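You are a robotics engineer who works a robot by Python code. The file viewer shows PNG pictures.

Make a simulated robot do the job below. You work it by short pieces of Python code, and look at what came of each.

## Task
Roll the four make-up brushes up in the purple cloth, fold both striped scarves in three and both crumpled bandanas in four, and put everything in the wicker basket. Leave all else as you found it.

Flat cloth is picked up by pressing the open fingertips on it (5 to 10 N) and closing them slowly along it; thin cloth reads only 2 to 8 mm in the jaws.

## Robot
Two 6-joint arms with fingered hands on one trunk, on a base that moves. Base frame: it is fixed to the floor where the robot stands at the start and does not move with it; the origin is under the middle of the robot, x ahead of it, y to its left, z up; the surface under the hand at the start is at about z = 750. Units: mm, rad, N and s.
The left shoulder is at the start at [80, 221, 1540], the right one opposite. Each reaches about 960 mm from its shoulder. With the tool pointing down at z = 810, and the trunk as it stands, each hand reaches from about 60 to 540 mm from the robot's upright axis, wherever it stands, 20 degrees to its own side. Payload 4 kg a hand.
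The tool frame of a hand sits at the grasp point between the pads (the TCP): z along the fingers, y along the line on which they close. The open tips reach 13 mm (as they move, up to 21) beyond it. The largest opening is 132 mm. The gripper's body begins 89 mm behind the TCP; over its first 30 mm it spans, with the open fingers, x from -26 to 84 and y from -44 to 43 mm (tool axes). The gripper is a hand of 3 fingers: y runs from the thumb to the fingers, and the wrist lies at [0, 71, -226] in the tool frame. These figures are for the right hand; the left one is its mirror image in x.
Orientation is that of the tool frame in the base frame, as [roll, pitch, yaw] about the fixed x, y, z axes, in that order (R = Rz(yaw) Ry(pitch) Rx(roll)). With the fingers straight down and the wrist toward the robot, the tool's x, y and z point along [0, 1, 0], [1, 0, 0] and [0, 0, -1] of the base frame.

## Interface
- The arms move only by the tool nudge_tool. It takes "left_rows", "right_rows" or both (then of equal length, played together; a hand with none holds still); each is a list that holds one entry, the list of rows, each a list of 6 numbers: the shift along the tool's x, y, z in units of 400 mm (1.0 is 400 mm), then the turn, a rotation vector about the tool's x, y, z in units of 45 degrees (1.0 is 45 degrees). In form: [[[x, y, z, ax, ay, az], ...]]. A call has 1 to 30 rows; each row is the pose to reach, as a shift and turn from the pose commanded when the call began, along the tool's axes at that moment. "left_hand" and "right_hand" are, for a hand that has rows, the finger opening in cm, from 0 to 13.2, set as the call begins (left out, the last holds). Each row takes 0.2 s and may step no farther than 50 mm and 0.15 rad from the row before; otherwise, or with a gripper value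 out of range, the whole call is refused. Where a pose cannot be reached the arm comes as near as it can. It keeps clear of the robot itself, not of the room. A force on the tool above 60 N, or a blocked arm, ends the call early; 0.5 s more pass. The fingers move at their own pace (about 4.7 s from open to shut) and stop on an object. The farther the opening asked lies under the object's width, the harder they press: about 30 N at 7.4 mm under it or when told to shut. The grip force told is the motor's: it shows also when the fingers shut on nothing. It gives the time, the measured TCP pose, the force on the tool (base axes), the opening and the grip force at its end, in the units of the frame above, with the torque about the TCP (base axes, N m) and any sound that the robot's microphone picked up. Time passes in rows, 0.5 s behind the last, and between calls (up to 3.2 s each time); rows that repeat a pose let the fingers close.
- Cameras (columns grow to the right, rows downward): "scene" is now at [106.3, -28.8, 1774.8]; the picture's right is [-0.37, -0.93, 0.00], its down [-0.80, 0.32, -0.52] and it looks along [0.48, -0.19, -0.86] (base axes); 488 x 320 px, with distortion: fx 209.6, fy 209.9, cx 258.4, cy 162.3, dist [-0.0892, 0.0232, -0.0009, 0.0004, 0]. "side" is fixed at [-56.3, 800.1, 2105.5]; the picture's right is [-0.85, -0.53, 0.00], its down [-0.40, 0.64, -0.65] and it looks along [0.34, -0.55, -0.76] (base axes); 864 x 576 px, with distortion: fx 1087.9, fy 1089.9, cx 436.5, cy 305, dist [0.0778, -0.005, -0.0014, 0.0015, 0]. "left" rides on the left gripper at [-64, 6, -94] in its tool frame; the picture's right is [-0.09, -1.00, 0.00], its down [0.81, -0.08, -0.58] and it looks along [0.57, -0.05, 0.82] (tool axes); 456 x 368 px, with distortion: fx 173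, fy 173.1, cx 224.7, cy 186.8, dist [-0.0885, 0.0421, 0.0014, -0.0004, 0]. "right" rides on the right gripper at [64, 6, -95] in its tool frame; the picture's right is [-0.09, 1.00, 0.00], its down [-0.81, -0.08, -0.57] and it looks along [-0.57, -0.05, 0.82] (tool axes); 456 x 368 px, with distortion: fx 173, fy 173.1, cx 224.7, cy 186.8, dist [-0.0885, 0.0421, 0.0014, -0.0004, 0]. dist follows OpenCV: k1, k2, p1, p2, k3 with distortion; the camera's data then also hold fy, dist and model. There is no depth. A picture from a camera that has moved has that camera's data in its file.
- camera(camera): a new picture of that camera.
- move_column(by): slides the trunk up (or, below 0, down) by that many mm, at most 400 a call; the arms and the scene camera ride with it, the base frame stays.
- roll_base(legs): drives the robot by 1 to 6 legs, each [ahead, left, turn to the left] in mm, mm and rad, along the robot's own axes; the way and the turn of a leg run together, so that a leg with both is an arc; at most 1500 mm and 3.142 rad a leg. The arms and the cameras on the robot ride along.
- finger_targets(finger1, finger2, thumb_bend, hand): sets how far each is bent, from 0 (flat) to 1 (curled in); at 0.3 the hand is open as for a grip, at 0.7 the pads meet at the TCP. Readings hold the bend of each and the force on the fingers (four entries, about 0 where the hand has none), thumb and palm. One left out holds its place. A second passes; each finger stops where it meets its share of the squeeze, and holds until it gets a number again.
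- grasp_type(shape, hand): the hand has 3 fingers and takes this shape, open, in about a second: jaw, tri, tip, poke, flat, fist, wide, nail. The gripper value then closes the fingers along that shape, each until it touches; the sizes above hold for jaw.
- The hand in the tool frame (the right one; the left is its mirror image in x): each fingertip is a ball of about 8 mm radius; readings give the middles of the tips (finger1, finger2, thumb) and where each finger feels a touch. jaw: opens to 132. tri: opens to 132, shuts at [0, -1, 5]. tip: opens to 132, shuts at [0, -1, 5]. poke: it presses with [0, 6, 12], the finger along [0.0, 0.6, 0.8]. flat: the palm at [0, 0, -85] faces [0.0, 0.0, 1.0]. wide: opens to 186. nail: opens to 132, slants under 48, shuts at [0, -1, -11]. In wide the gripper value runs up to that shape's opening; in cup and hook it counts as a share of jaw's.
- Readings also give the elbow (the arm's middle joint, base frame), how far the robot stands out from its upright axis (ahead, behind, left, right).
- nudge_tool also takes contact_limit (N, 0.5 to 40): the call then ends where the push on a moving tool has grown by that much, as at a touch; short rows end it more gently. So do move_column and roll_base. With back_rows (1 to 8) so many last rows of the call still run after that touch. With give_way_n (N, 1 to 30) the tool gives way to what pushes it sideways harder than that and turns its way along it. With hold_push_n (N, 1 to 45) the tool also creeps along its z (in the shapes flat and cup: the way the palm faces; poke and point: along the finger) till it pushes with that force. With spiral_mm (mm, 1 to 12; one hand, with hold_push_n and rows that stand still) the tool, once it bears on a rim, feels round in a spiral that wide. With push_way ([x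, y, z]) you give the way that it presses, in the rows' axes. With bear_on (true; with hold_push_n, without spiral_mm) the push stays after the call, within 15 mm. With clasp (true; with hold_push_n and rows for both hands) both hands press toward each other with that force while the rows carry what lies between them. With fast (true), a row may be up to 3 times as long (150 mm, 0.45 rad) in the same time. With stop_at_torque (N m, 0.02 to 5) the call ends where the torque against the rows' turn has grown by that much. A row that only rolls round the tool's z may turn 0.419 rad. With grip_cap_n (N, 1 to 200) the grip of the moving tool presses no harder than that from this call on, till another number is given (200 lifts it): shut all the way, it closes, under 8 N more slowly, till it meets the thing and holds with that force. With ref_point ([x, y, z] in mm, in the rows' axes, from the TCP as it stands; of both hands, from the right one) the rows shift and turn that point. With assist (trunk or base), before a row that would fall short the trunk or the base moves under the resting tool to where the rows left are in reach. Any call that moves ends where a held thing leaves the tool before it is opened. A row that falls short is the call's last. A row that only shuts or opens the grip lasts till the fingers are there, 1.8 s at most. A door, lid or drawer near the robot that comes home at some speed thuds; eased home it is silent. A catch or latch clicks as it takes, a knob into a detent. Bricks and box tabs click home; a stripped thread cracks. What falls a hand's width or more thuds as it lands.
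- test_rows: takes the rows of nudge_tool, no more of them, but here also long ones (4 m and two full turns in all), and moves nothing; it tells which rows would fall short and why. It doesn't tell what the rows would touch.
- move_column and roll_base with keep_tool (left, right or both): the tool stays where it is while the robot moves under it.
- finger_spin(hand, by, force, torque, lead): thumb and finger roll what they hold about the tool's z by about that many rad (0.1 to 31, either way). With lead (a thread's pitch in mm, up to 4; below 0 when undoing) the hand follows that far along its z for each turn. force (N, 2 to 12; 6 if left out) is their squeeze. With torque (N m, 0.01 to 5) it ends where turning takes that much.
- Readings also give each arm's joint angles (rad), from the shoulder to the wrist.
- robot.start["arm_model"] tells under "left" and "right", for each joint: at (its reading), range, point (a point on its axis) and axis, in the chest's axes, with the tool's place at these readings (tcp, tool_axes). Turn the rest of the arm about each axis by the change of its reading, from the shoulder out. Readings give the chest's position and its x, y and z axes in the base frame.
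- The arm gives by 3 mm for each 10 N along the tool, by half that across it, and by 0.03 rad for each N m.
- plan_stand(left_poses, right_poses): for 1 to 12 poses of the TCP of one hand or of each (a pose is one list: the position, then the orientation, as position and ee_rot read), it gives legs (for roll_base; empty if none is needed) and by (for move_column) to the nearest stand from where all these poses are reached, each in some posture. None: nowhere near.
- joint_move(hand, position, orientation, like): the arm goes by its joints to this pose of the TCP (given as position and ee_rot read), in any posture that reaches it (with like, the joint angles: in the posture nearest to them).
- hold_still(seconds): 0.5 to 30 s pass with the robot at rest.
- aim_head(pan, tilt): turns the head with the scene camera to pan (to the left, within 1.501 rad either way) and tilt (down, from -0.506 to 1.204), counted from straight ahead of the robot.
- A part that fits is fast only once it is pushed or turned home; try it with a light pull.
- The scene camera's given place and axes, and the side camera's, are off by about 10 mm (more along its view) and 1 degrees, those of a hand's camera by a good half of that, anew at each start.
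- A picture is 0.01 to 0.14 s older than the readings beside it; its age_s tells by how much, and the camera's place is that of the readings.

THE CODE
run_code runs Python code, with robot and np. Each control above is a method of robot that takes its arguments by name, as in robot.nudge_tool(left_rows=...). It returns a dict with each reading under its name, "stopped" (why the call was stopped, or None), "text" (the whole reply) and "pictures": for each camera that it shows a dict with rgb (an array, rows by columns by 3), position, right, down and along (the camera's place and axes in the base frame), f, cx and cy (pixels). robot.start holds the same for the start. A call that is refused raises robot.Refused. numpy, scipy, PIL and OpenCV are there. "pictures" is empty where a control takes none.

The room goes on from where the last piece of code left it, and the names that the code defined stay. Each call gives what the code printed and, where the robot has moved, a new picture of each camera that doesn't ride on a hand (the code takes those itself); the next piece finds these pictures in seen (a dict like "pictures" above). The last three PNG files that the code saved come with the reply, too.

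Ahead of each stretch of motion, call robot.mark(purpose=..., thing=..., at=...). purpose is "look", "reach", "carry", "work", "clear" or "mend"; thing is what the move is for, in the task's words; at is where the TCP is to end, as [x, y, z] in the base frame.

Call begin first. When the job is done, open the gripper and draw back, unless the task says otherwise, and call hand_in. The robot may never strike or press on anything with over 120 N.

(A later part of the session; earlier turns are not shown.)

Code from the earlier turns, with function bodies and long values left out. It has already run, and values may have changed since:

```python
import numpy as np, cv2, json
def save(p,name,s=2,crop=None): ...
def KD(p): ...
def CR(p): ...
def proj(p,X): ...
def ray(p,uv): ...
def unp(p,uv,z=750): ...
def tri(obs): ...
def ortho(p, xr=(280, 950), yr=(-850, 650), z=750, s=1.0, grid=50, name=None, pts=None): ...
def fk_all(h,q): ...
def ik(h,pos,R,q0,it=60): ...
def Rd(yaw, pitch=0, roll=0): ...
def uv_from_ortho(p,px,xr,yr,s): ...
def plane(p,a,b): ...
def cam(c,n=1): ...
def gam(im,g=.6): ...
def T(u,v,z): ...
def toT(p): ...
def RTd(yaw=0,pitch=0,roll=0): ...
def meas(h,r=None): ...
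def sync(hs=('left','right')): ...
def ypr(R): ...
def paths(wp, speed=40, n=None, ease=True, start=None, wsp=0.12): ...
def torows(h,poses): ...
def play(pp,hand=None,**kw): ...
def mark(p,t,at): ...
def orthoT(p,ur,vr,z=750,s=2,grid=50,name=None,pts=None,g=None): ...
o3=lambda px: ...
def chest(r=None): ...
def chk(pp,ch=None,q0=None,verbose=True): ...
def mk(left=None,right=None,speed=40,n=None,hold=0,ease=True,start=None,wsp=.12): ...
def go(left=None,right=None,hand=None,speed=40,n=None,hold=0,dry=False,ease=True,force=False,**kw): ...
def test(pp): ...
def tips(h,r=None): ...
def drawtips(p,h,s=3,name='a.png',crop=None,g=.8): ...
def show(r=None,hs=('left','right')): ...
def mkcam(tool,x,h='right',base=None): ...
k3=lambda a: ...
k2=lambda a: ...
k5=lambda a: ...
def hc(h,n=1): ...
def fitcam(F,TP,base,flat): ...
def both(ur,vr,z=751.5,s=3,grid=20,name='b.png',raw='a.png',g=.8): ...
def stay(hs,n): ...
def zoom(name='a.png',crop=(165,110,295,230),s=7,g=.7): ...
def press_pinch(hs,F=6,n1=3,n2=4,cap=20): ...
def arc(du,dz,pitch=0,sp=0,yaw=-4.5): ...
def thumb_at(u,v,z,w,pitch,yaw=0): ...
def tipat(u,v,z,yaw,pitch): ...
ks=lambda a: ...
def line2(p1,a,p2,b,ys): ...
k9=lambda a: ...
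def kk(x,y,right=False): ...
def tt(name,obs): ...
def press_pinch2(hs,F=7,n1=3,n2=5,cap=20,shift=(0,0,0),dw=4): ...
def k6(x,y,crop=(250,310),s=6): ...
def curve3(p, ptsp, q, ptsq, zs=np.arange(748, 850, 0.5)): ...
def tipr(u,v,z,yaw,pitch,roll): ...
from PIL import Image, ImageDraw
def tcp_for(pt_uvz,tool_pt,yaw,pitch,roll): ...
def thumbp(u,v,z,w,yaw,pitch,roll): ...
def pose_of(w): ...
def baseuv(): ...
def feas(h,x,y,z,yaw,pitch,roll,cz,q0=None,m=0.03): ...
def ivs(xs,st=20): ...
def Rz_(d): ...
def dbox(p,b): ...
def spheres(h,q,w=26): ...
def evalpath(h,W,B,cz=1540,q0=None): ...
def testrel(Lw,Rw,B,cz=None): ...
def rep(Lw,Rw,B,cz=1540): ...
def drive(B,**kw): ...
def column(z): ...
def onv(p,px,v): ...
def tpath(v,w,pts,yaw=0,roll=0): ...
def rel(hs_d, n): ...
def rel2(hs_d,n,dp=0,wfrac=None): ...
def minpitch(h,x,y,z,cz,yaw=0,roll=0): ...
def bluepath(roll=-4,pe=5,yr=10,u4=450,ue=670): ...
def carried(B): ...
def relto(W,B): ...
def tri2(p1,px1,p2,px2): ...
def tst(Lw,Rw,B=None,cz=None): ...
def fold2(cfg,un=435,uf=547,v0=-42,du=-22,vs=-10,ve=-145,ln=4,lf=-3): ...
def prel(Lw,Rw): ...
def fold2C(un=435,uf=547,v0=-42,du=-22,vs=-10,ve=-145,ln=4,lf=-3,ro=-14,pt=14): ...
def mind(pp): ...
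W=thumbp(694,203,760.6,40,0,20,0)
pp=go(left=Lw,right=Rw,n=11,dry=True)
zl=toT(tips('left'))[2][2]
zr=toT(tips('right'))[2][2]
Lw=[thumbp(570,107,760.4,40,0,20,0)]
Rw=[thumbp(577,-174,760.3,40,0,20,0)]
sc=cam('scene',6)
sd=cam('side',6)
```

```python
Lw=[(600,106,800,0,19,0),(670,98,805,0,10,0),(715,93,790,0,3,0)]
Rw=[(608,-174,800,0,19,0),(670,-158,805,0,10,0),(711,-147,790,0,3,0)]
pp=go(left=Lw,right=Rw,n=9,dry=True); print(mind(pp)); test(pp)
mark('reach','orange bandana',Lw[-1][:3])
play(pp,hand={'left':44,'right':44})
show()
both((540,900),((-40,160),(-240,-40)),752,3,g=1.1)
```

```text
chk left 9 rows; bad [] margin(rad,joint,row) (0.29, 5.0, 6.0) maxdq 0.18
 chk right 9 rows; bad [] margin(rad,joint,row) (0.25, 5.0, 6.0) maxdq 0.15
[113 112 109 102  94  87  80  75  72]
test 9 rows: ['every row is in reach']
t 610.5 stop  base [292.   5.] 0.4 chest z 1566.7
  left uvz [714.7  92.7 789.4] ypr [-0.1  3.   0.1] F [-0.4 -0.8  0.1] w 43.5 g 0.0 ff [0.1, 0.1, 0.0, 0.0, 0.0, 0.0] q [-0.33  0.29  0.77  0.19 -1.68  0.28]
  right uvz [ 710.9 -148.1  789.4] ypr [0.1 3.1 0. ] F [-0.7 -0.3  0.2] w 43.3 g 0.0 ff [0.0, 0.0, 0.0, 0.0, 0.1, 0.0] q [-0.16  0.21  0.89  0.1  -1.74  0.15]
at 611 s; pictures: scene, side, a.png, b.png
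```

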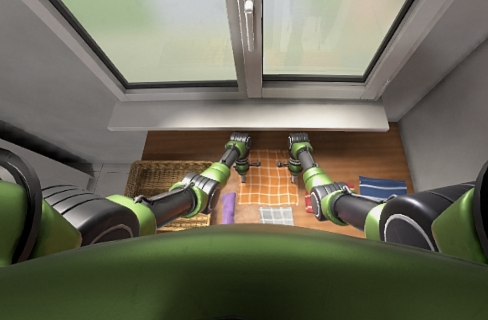

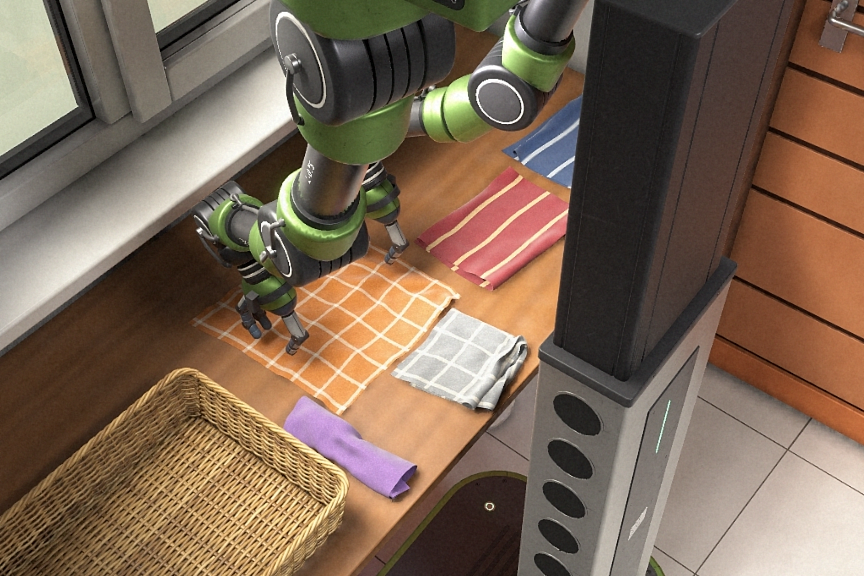

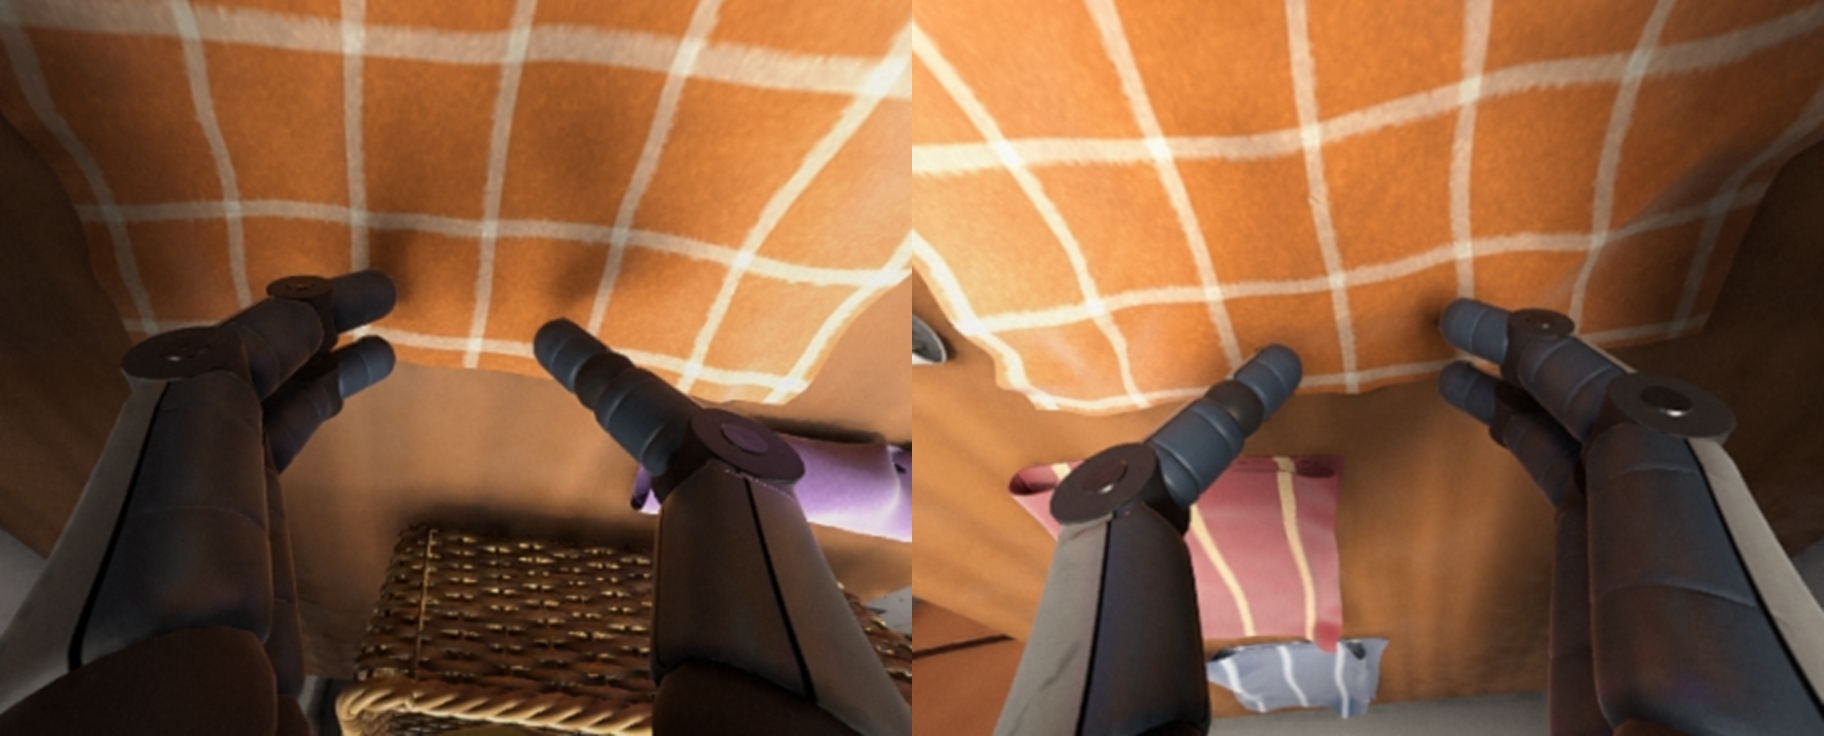

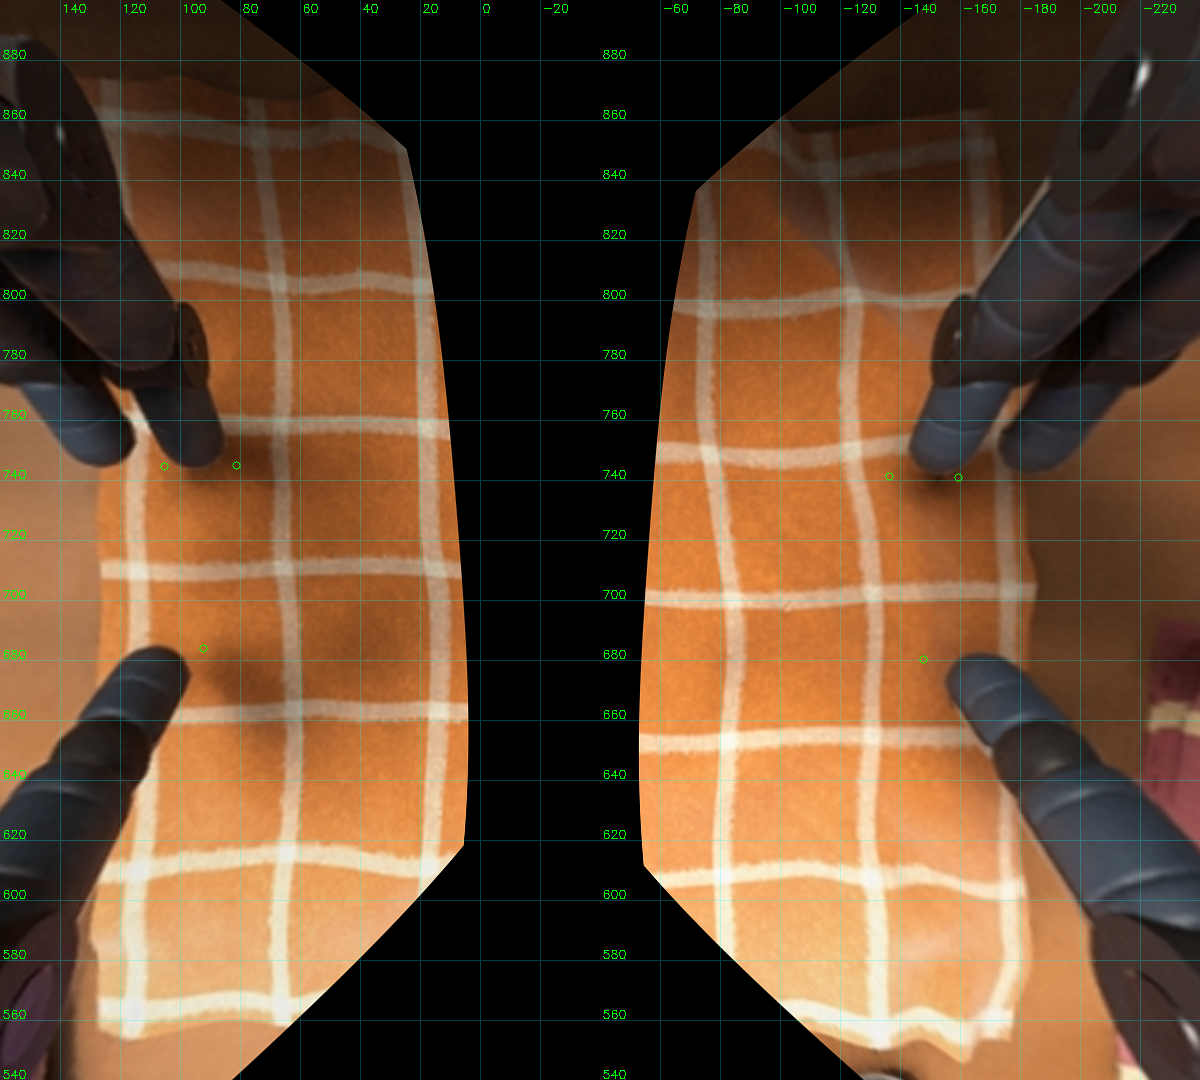

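```python
Lw=[(713.5,93,767.5,-2,1,0)]; Rw=[(706,-148,767.5,-2,1,0)]
mark('reach','orange bandana',Lw[-1][:3])
go(left=Lw,right=Rw,n=3)
show()
mark('work','orange bandana',Lw[-1][:3])
press_pinch(['left','right'],F=7.5,n1=3,n2=9)
both((540,900),((-40,160),(-240,-40)),752,3,g=1.1)
```

```text
t 612.1 stop  base [292.   5.] 0.4 chest z 1566.7
  left uvz [713.7  92.8 766.1] ypr [-2.1  0.9 -0. ] F [-0.5 -0.4  0.5] w 43.5 g 0.0 ff [0.0, 0.0, 0.0, 0.0, 0.1, 0.0] q [-0.33  0.45  0.41  0.18 -1.52  0.22]
  right uvz [ 705.8 -149.2  766.9] ypr [-2.1  1.   0.5] F [-0.3  0.3  0.1] w 43.3 g 0.0 ff [0.0, 0.1, 0.0, 0.1, 0.0, 0.0] q [-0.15  0.28  0.69  0.12 -1.65  0.15]
t 617.7 stop  base [292.   5.] 0.4 chest z 1566.8
  left uvz [714.8  92.6 764.7] ypr [-2.1  1.  -0.2] F [ 0.2 -0.1  8.6] w 0.0 g 20.6 ff [0.1, 0.0, 0.0, 0.0, 0.0, 0.0] q [-0.32  0.5   0.31  0.18 -1.47  0.2 ]
  right uvz [ 706.9 -148.7  764.6] ypr [-2.1  1.1  0.4] F [-0.2  0.1  7.7] w 0.0 g 20.0 ff [0.0, 0.1, 0.0, 0.0, 0.0, 0.1] q [-0.15  0.3   0.65  0.12 -1.62  0.15]
  extra {'left_mean force': [-0.01, -0.04, 7.28], 'right_mean force': [-0.25, 0.49, 6.89]}
at 618 s; pictures: scene, side, a.png, b.png
```

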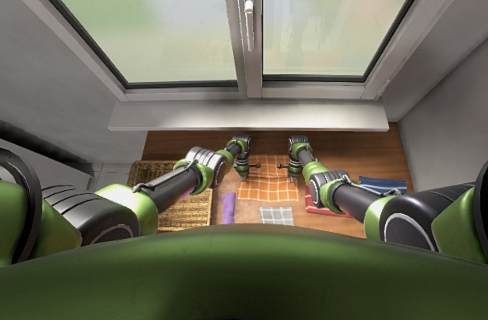

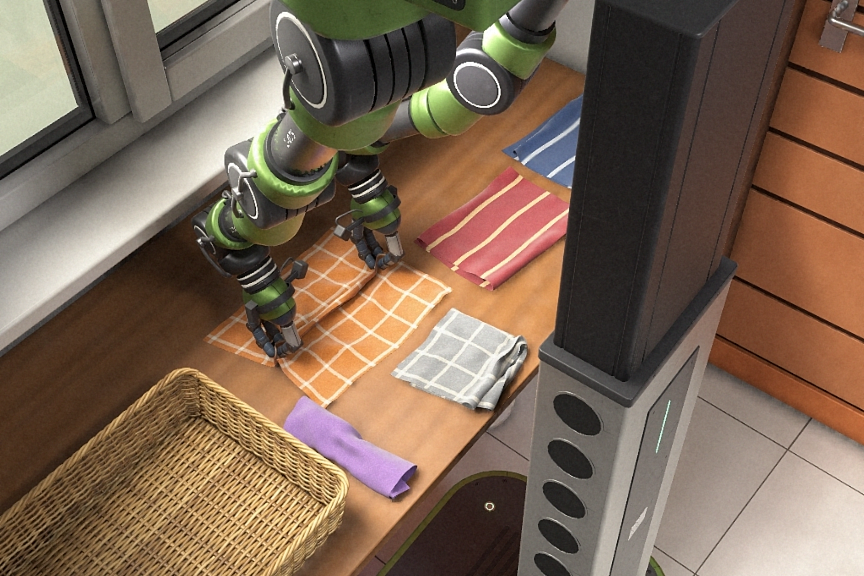

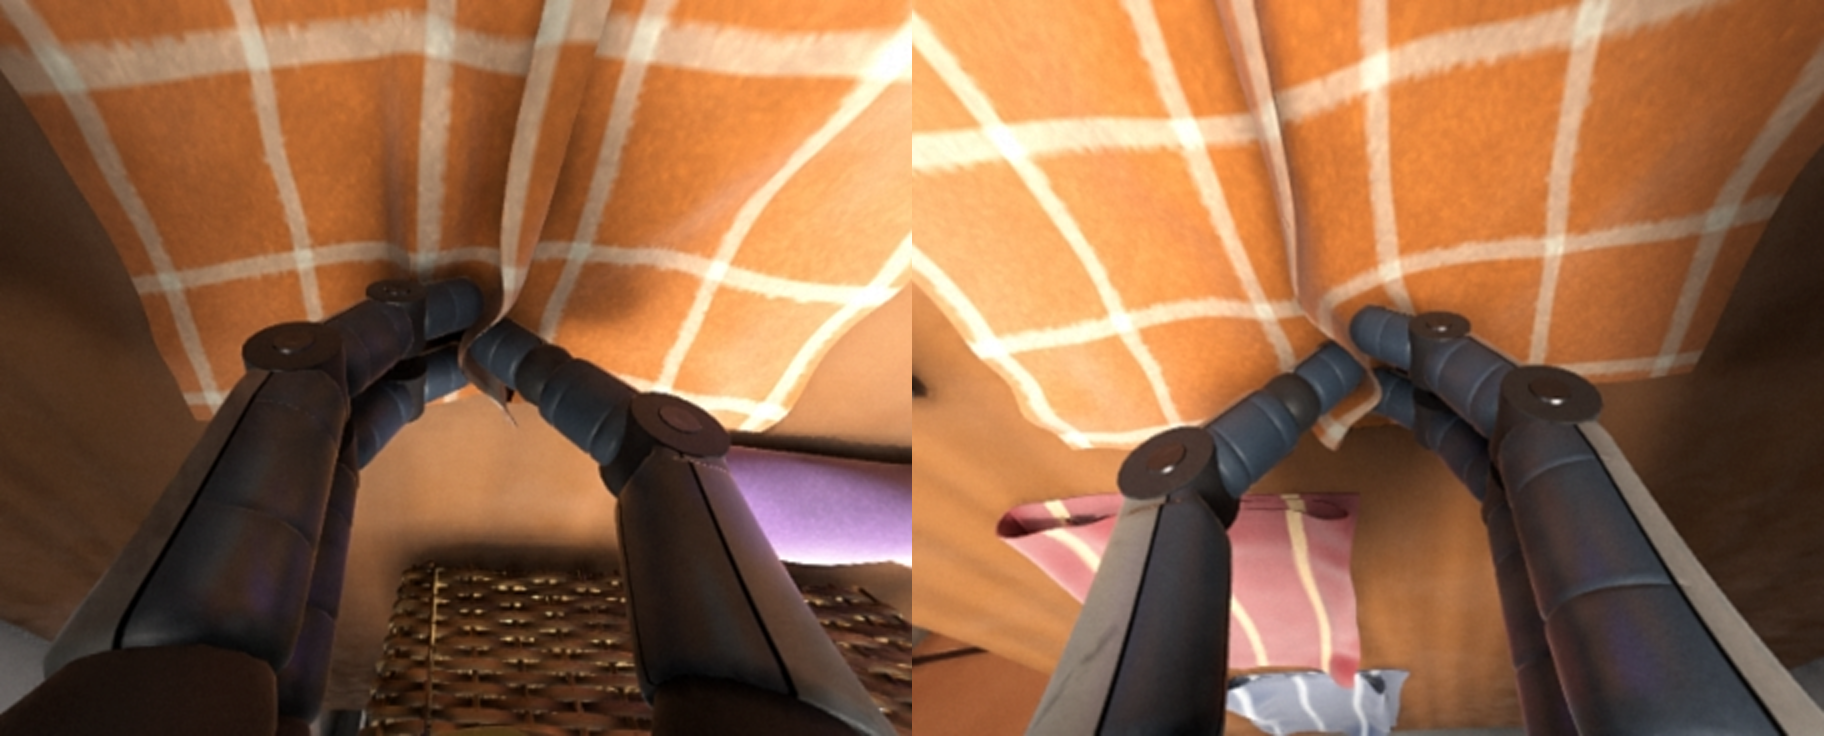

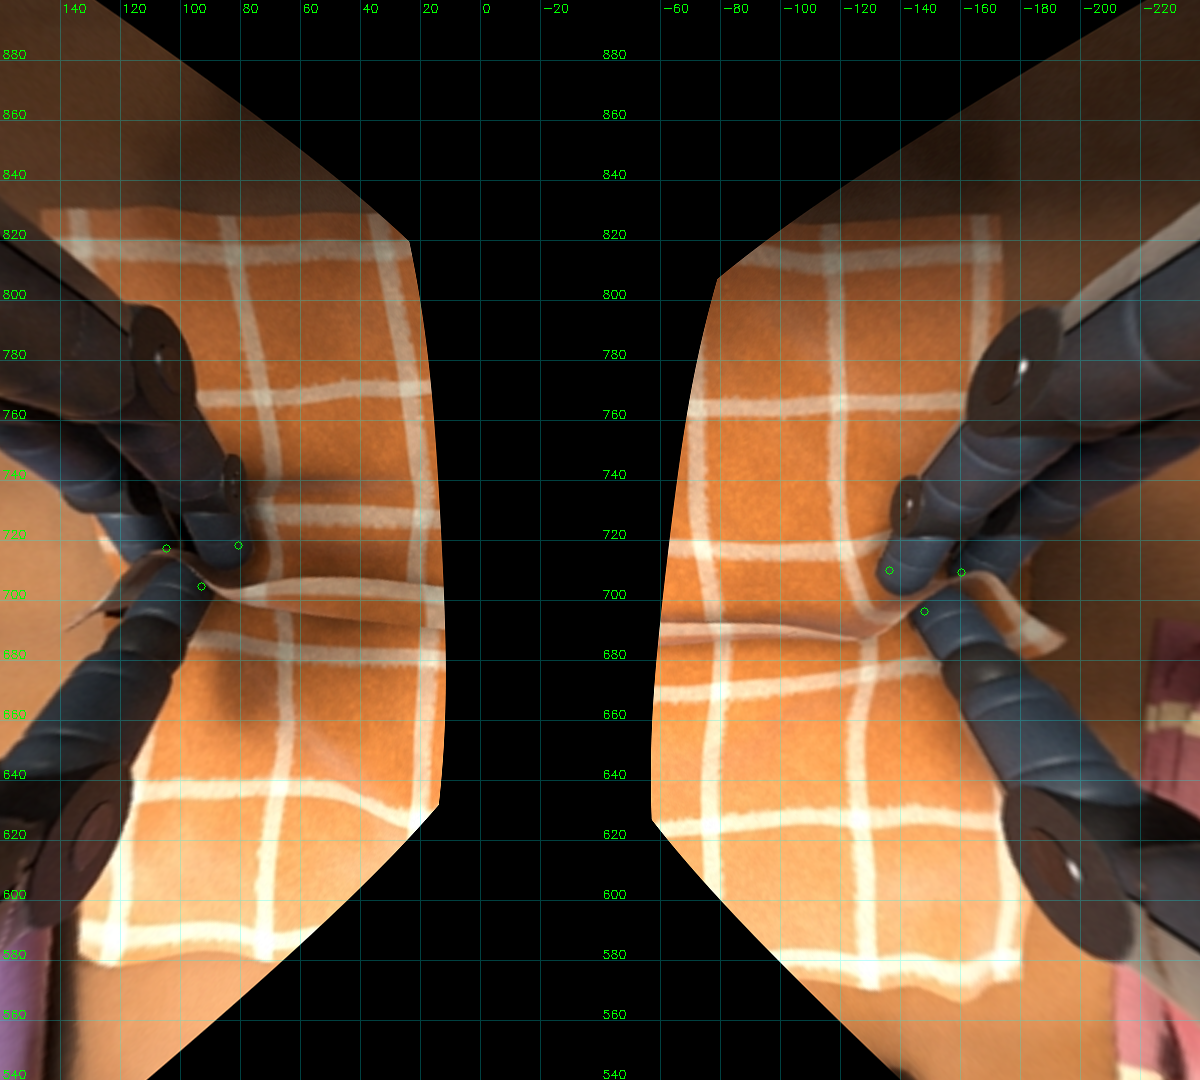

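```python
Lw=[(713,94,800,-2,5,0),(715,95,860,-1,13,0),(728,95,915,0,19,0)]
Rw=[(707,-149,800,-2,5,0),(712,-149,860,-1,13,0),(728,-149,915,0,19,0)]
pp=go(left=Lw,right=Rw,n=9,dry=True); test(pp);
```

```text
 chk left 9 rows; bad [] margin(rad,joint,row) (0.1, 5.0, 8.0) maxdq 0.3
 chk right 9 rows; bad [] margin(rad,joint,row) (0.08, 5.0, 8.0) maxdq 0.19
test 9 rows: ['every row is in reach']
at 621 s; pictures: scene, side
```

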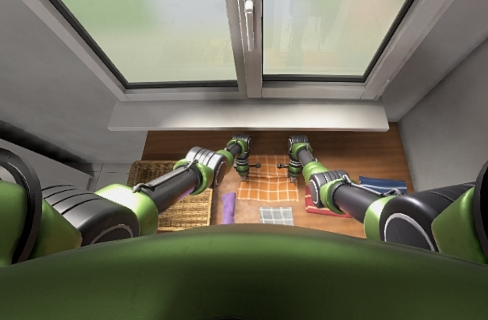

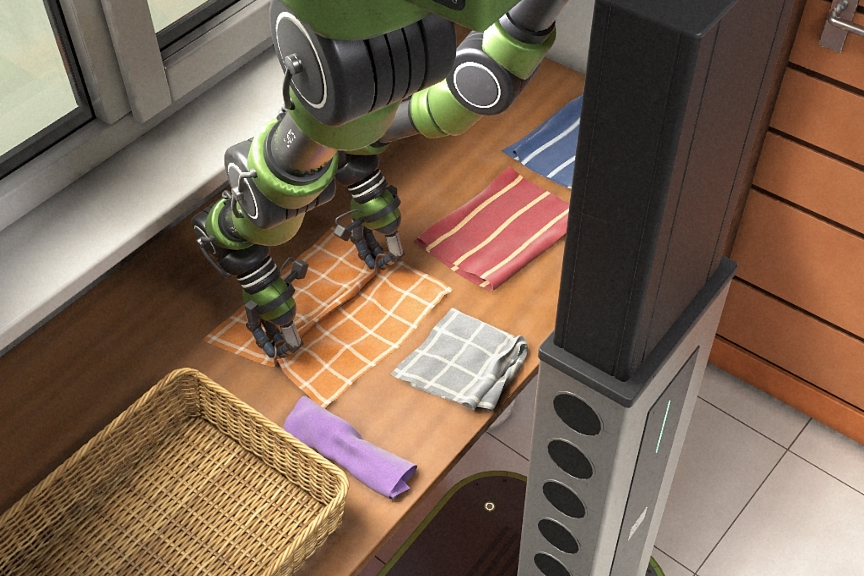

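```python
def f2(un,uf,v0,vs,ve,ln=4,lf=-3,rl=-15,rr=-6,pt=0,du=0):
    W=[(0,v0,790,0,0),(0,v0,767,0,0),(du*.3,v0+(vs-v0)*.3,840,pt*.45,.5),(du,vs,912,pt,1),(du,(vs+ve)/2,845,pt*.55,.8),(du,ve,779,0,.4),(du,ve-40,779,0,.4),(du,ve-42,810,0,.6)]
    N=[(un+d,v,z,-90,p+ln,rl*k-1) for d,v,z,p,k in W]; F=[(uf+d,v,z,-90,p+lf,rr*k-1) for d,v,z,p,k in W]
    return N,F
for un,uf in ((612,708),(595,690)):
  for B in ((292,5,0.5),(325,5,0.5),(325,-40,0.5),(325,40,0.5)):
    N,F=f2(un,uf,-27,10,-105)
    print(un,B); rep(N,F,B,1566.7)
```

```text
612 (292, 5, 0.5)
  left ok 11111100 mg [0.36, 0.46, 0.28, 0.2, 0.32, 0.54, 0.0, 0.0] clear []
  right ok 11111111 mg [0.95, 0.83, 0.84, 0.68, 0.78, 0.85, 0.79, 0.7] clear [(58, 'cam'), (57, 'cam'), (57, 'cam')]
612 (325, 5, 0.5)
  left ok 11111110 mg [0.32, 0.41, 0.25, 0.18, 0.29, 0.48, 0.18, 0.0] clear []
  right ok 11111111 mg [0.95, 0.96, 0.85, 0.7, 0.79, 0.85, 0.78, 0.7] clear [(58, 'cam'), (57, 'cam'), (57, 'cam')]
612 (325, -40, 0.5)
  left ok 11111111 mg [0.32, 0.4, 0.28, 0.23, 0.31, 0.44, 0.48, 0.37] clear []
  right ok 11111111 mg [1.03, 0.88, 0.92, 0.75, 0.86, 0.93, 0.86, 0.78] clear [(58, 'cam'), (57, 'cam'), (57, 'cam')]
612 (325, 40, 0.5)
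  left ok 11111101 mg [0.34, 0.45, 0.24, 0.15, 0.29, 0.34, 0.4, 0.5] clear []
  right ok 11111111 mg [0.89, 0.95, 0.79, 0.65, 0.73, 0.79, 0.72, 0.64] clear [(58, 'cam'), (57, 'cam'), (57, 'cam')]
595 (292, 5, 0.5)
  left ok 11111100 mg [0.34, 0.44, 0.27, 0.19, 0.3, 0.51, 0.06, 0.0] clear []
  right ok 11111111 mg [0.95, 0.9, 0.84, 0.69, 0.78, 0.85, 0.78, 0.7] clear []
595 (325, 5, 0.5)
  left ok 11111111 mg [0.3, 0.39, 0.24, 0.17, 0.28, 0.46, 0.39, 0.4] clear []
  right ok 11111111 mg [0.96, 1.02, 0.86, 0.71, 0.8, 0.85, 0.78, 0.7] clear []
595 (325, -40, 0.5)
  left ok 11111111 mg [0.3, 0.38, 0.27, 0.23, 0.3, 0.42, 0.45, 0.35] clear []
  right ok 11111111 mg [1.04, 0.95, 0.93, 0.76, 0.87, 0.94, 0.86, 0.79] clear []
595 (325, 40, 0.5)
  left ok 11111101 mg [0.32, 0.42, 0.23, 0.14, 0.27, 0.45, 0.45, 0.48] clear []
  right ok 11111111 mg [0.89, 0.95, 0.8, 0.66, 0.74, 0.79, 0.71, 0.64] clear []
at 621 s; pictures: none, as the robot has not moved
```

```python
mark('work','orange bandana',Lw[-1][:3])
play(pp)
show()
both(None,None,g=1.0)
sd=cam('side',3); save(sd,'c.png',3,(170,150,500,430))
```

```text
t 624.7 stop  base [292.   5.] 0.4 chest z 1566.7
  left uvz [726.   94.9 915.5] ypr [-0.2 18.9  0.2] F [-1.  -0.7  0.4] w 0.0 g 19.8 ff [0.0, 0.0, 0.0, 0.1, 0.1, 0.0] q [-0.37 -0.01  1.58  0.13 -1.91  0.38]
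  right uvz [ 726.4 -149.3  914.8] ypr [-0.2 19.2 -0.2] F [-0.5  0.3  0.1] w 0.0 g 20.0 ff [0.0, 0.0, 0.0, 0.1, 0.0, 0.1] q [-0.18 -0.07  1.64  0.07 -1.92  0.2 ]
at 626 s; pictures: scene, side, a.png, c.png
```

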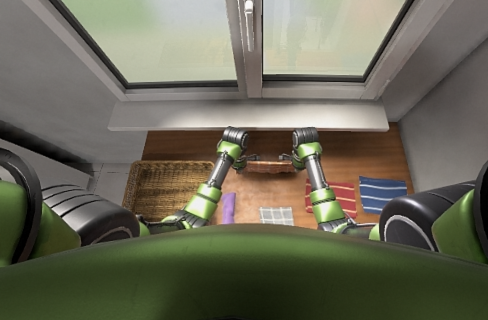

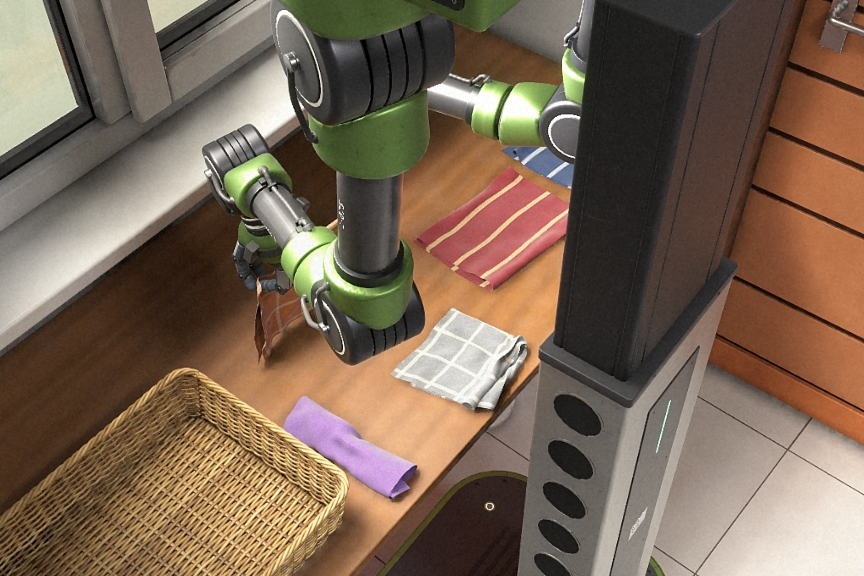

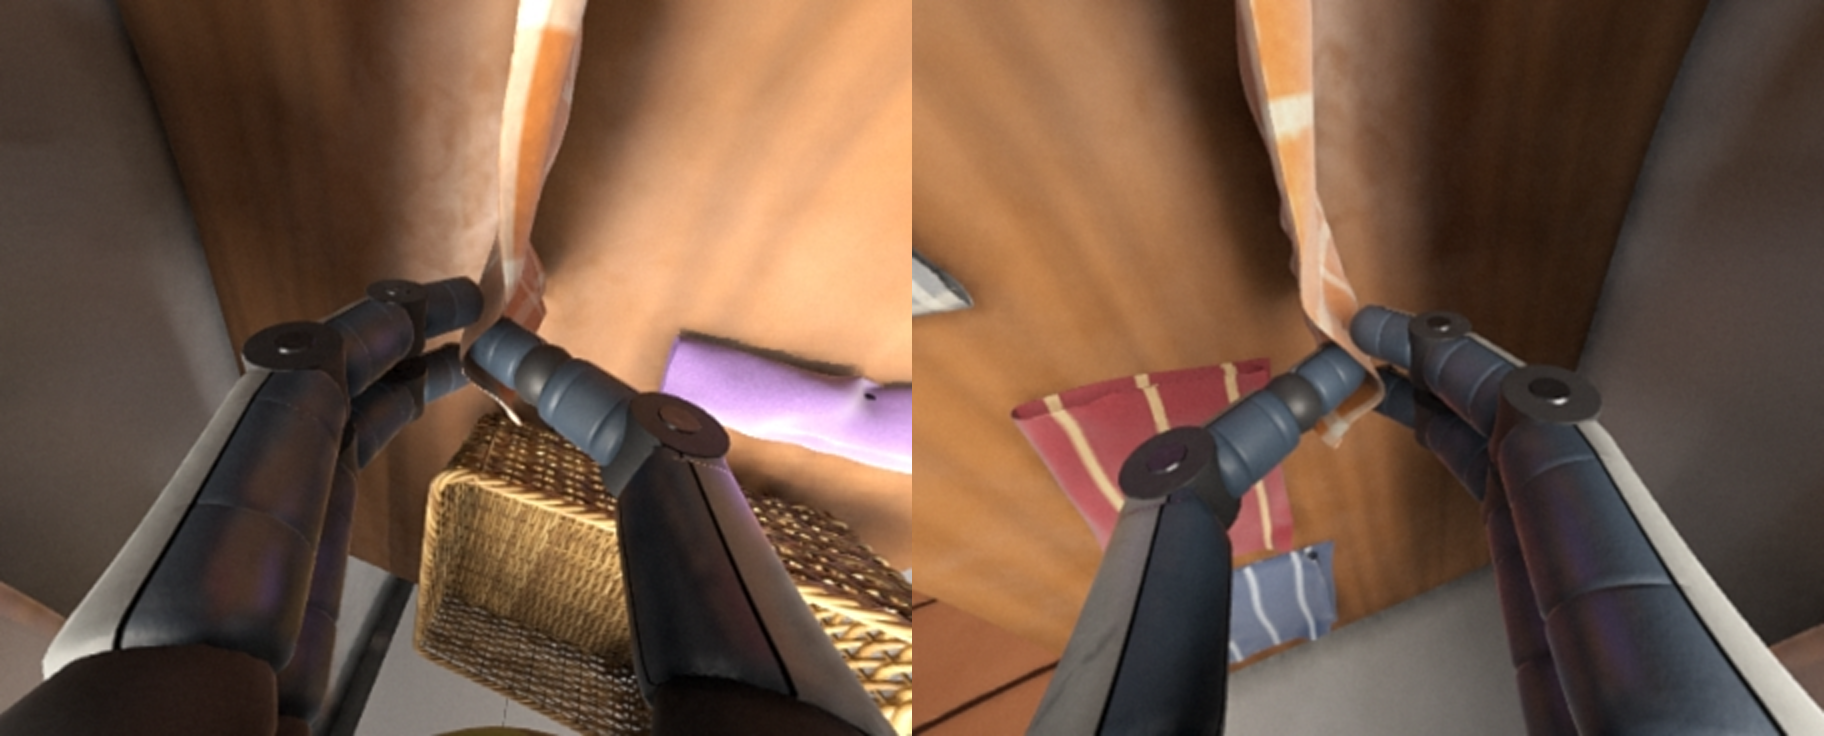

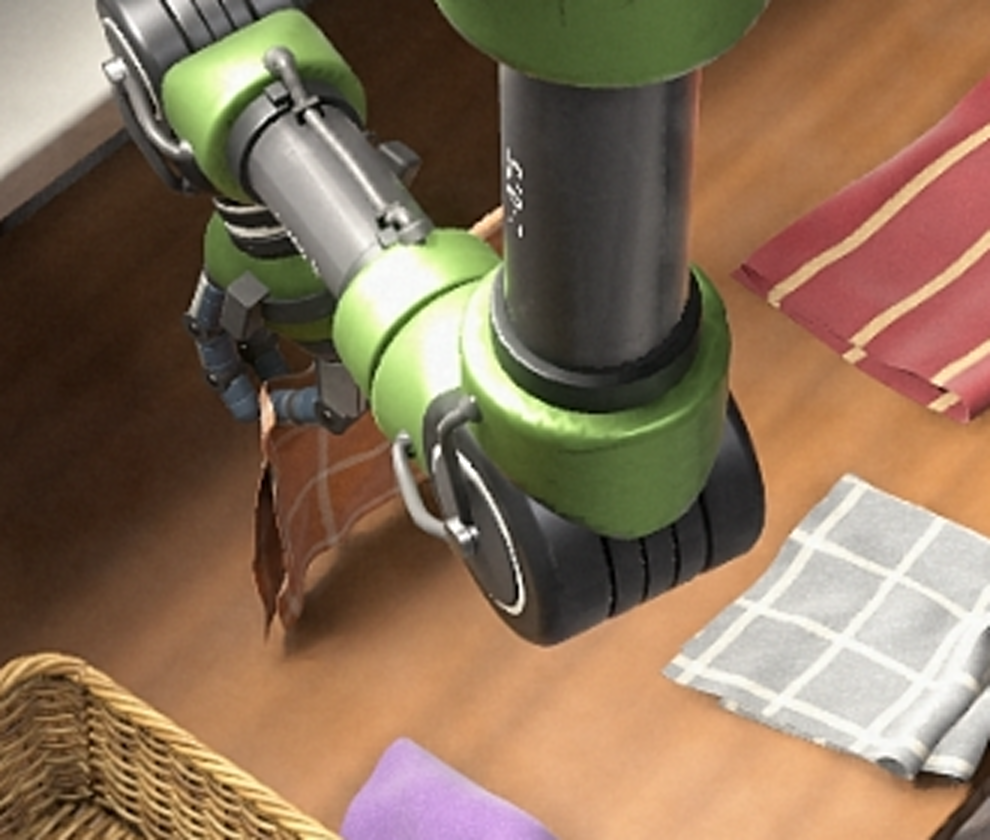

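```python
def two(W,vl=95,vr=-149): return [(u,vl,z,0,p,0) for u,z,p in W],[(u,vr,z,0,p,0) for u,z,p in W]
Lw,Rw=two([(720,898,19),(700,878,19),(655,828,20),(608,778,22)])
pp=go(left=Lw,right=Rw,n=12,dry=True); print(mind(pp))
mark('work','orange bandana',Lw[-1][:3])
play(pp)
show()
both((540,800),((-40,160),(-240,-40)),752,3.5,g=1.1)
```

```text
chk left 12 rows; bad [] margin(rad,joint,row) (0.12, 5.0, 0.0) maxdq 0.05
 chk right 12 rows; bad [] margin(rad,joint,row) (0.1, 5.0, 0.0) maxdq 0.05
[76 76 76 76 76 76 76 76 76 76 76 76]
t 628.8 stop  base [292.   5.] 0.4 chest z 1566.7
  left uvz [605.8  95.6 778.2] ypr [-0.  21.9  0.3] F [-1.1 -1.5  1.5] w 0.0 g 19.9 ff [0.0, 0.0, 0.1, 0.0, 0.0, 0.1] q [-0.55 -0.2   1.34  0.16 -1.42  0.5 ]
  right uvz [ 606.7 -149.3  777.9] ypr [ 0.1 21.9 -0.3] F [0.  0.6 1.7] w 0.0 g 20.7 ff [0.0, 0.1, 0.0, 0.0, 0.0, 0.0] q [-0.29 -0.27  1.4   0.09 -1.43  0.27]
at 629 s; pictures: scene, side, a.png, b.png
```

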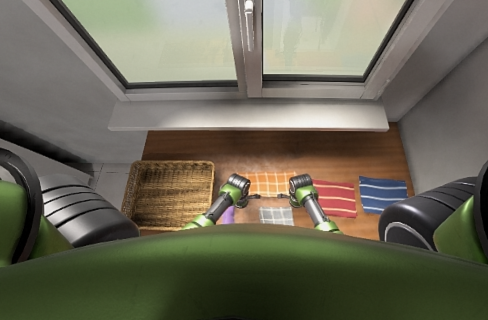

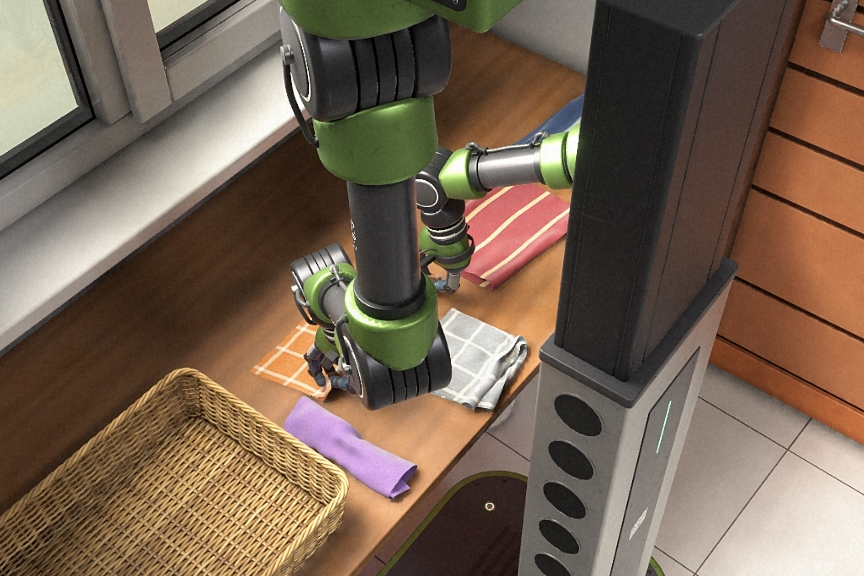

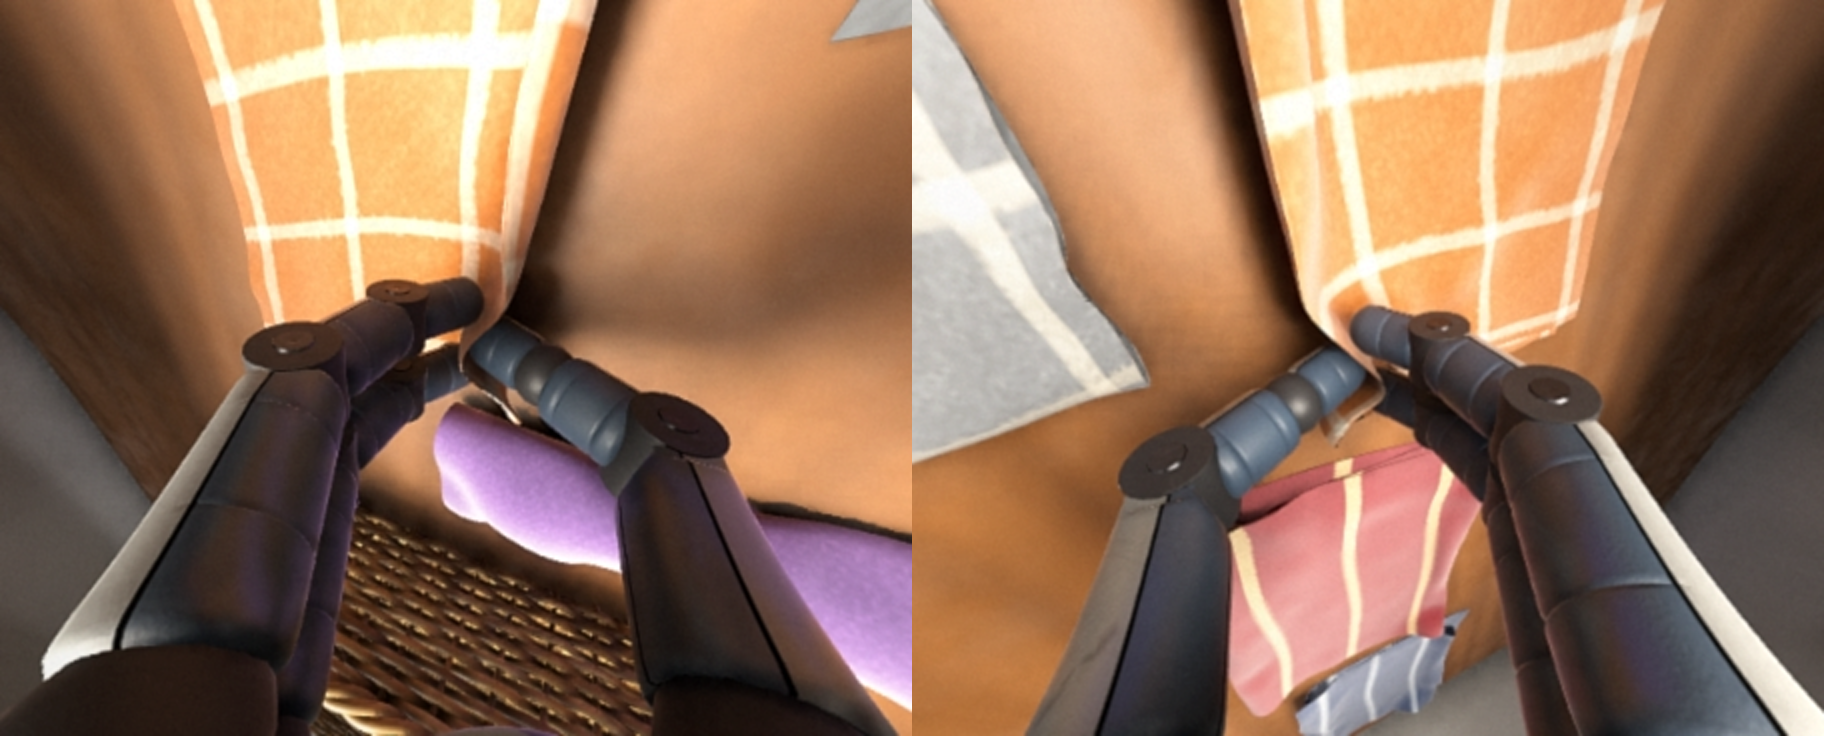

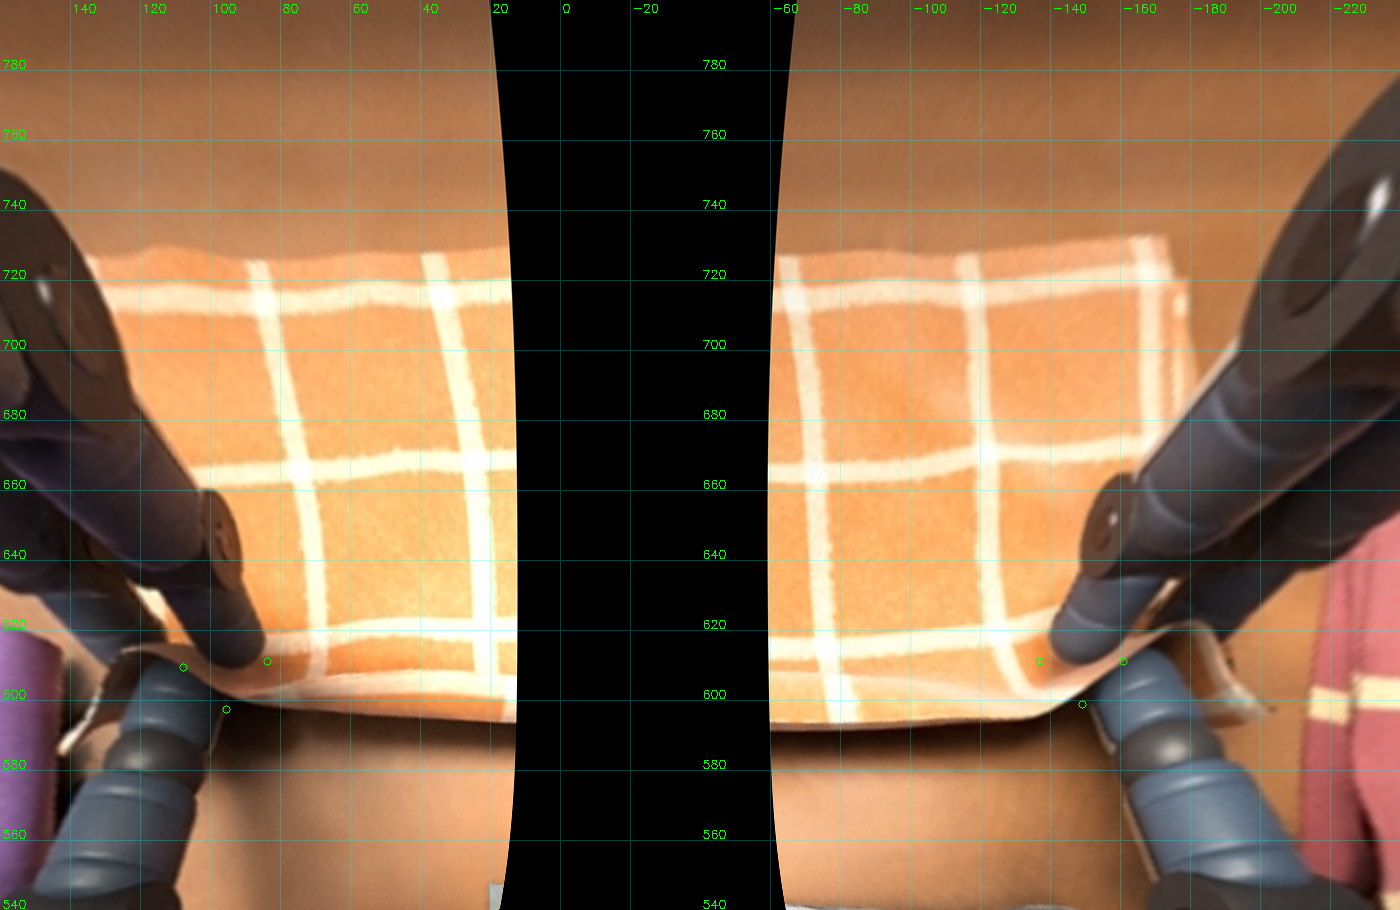

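```python
Lw,Rw=two([(590,778,12),(568,781,2),(556,790,2),(556,812,7)])
pp=go(left=Lw,right=Rw,n=12,dry=True,ease=False)
for p,R in pp['left']: print(np.round(toT(p)),end=' ')
mark('clear','orange bandana',Lw[-1][:3])
play(pp,hand={'left':44,'right':44})
show()
both((500,780),((-40,160),(-240,-40)),752,3.5,g=1.1)
sc=cam('scene',6); sd=cam('side',6)
Image.fromarray(np.hstack([orthoT(sc,(450,800),(-230,190),752,2.2,50,g=.9),orthoT(sd,(450,800),(-230,190),752,2.2,50,g=.9)])).save('c.png')
```

```text
chk left 12 rows; bad [] margin(rad,joint,row) (0.25, 5.0, 9.0) maxdq 0.07
 chk right 12 rows; bad [] margin(rad,joint,row) (0.21, 5.0, 9.0) maxdq 0.07
[604.  95. 778.] [600.  95. 778.] [596.  95. 778.] [592.  95. 778.] [587.  95. 778.] [583.  95. 778.] [578.  95. 779.] [573.  95. 780.] [565.  95. 782.] [556.  95. 792.] [556.  95. 801.] [556.  95. 812.] t 632.1 stop  base [292.   5.] 0.4 chest z 1566.7
  left uvz [554.3  95.3 812. ] ypr [-0.1  6.9  0.2] F [-0.5 -0.1 -0.2] w 44.7 g 0.1 ff [0.1, 0.0, 0.0, 0.0, 0.0, 0.0] q [-0.53 -0.22  1.46  0.28 -1.74  0.5 ]
  right uvz [ 554.4 -149.8  811.6] ypr [-0.   6.9 -0.3] F [-0.3  0.2 -0.7] w 44.7 g 0.0 ff [0.0, 0.1, 0.0, 0.1, 0.0, 0.1] q [-0.28 -0.3   1.52  0.15 -1.78  0.27]
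at 632 s; pictures: scene, side, a.png, b.png, c.png
```

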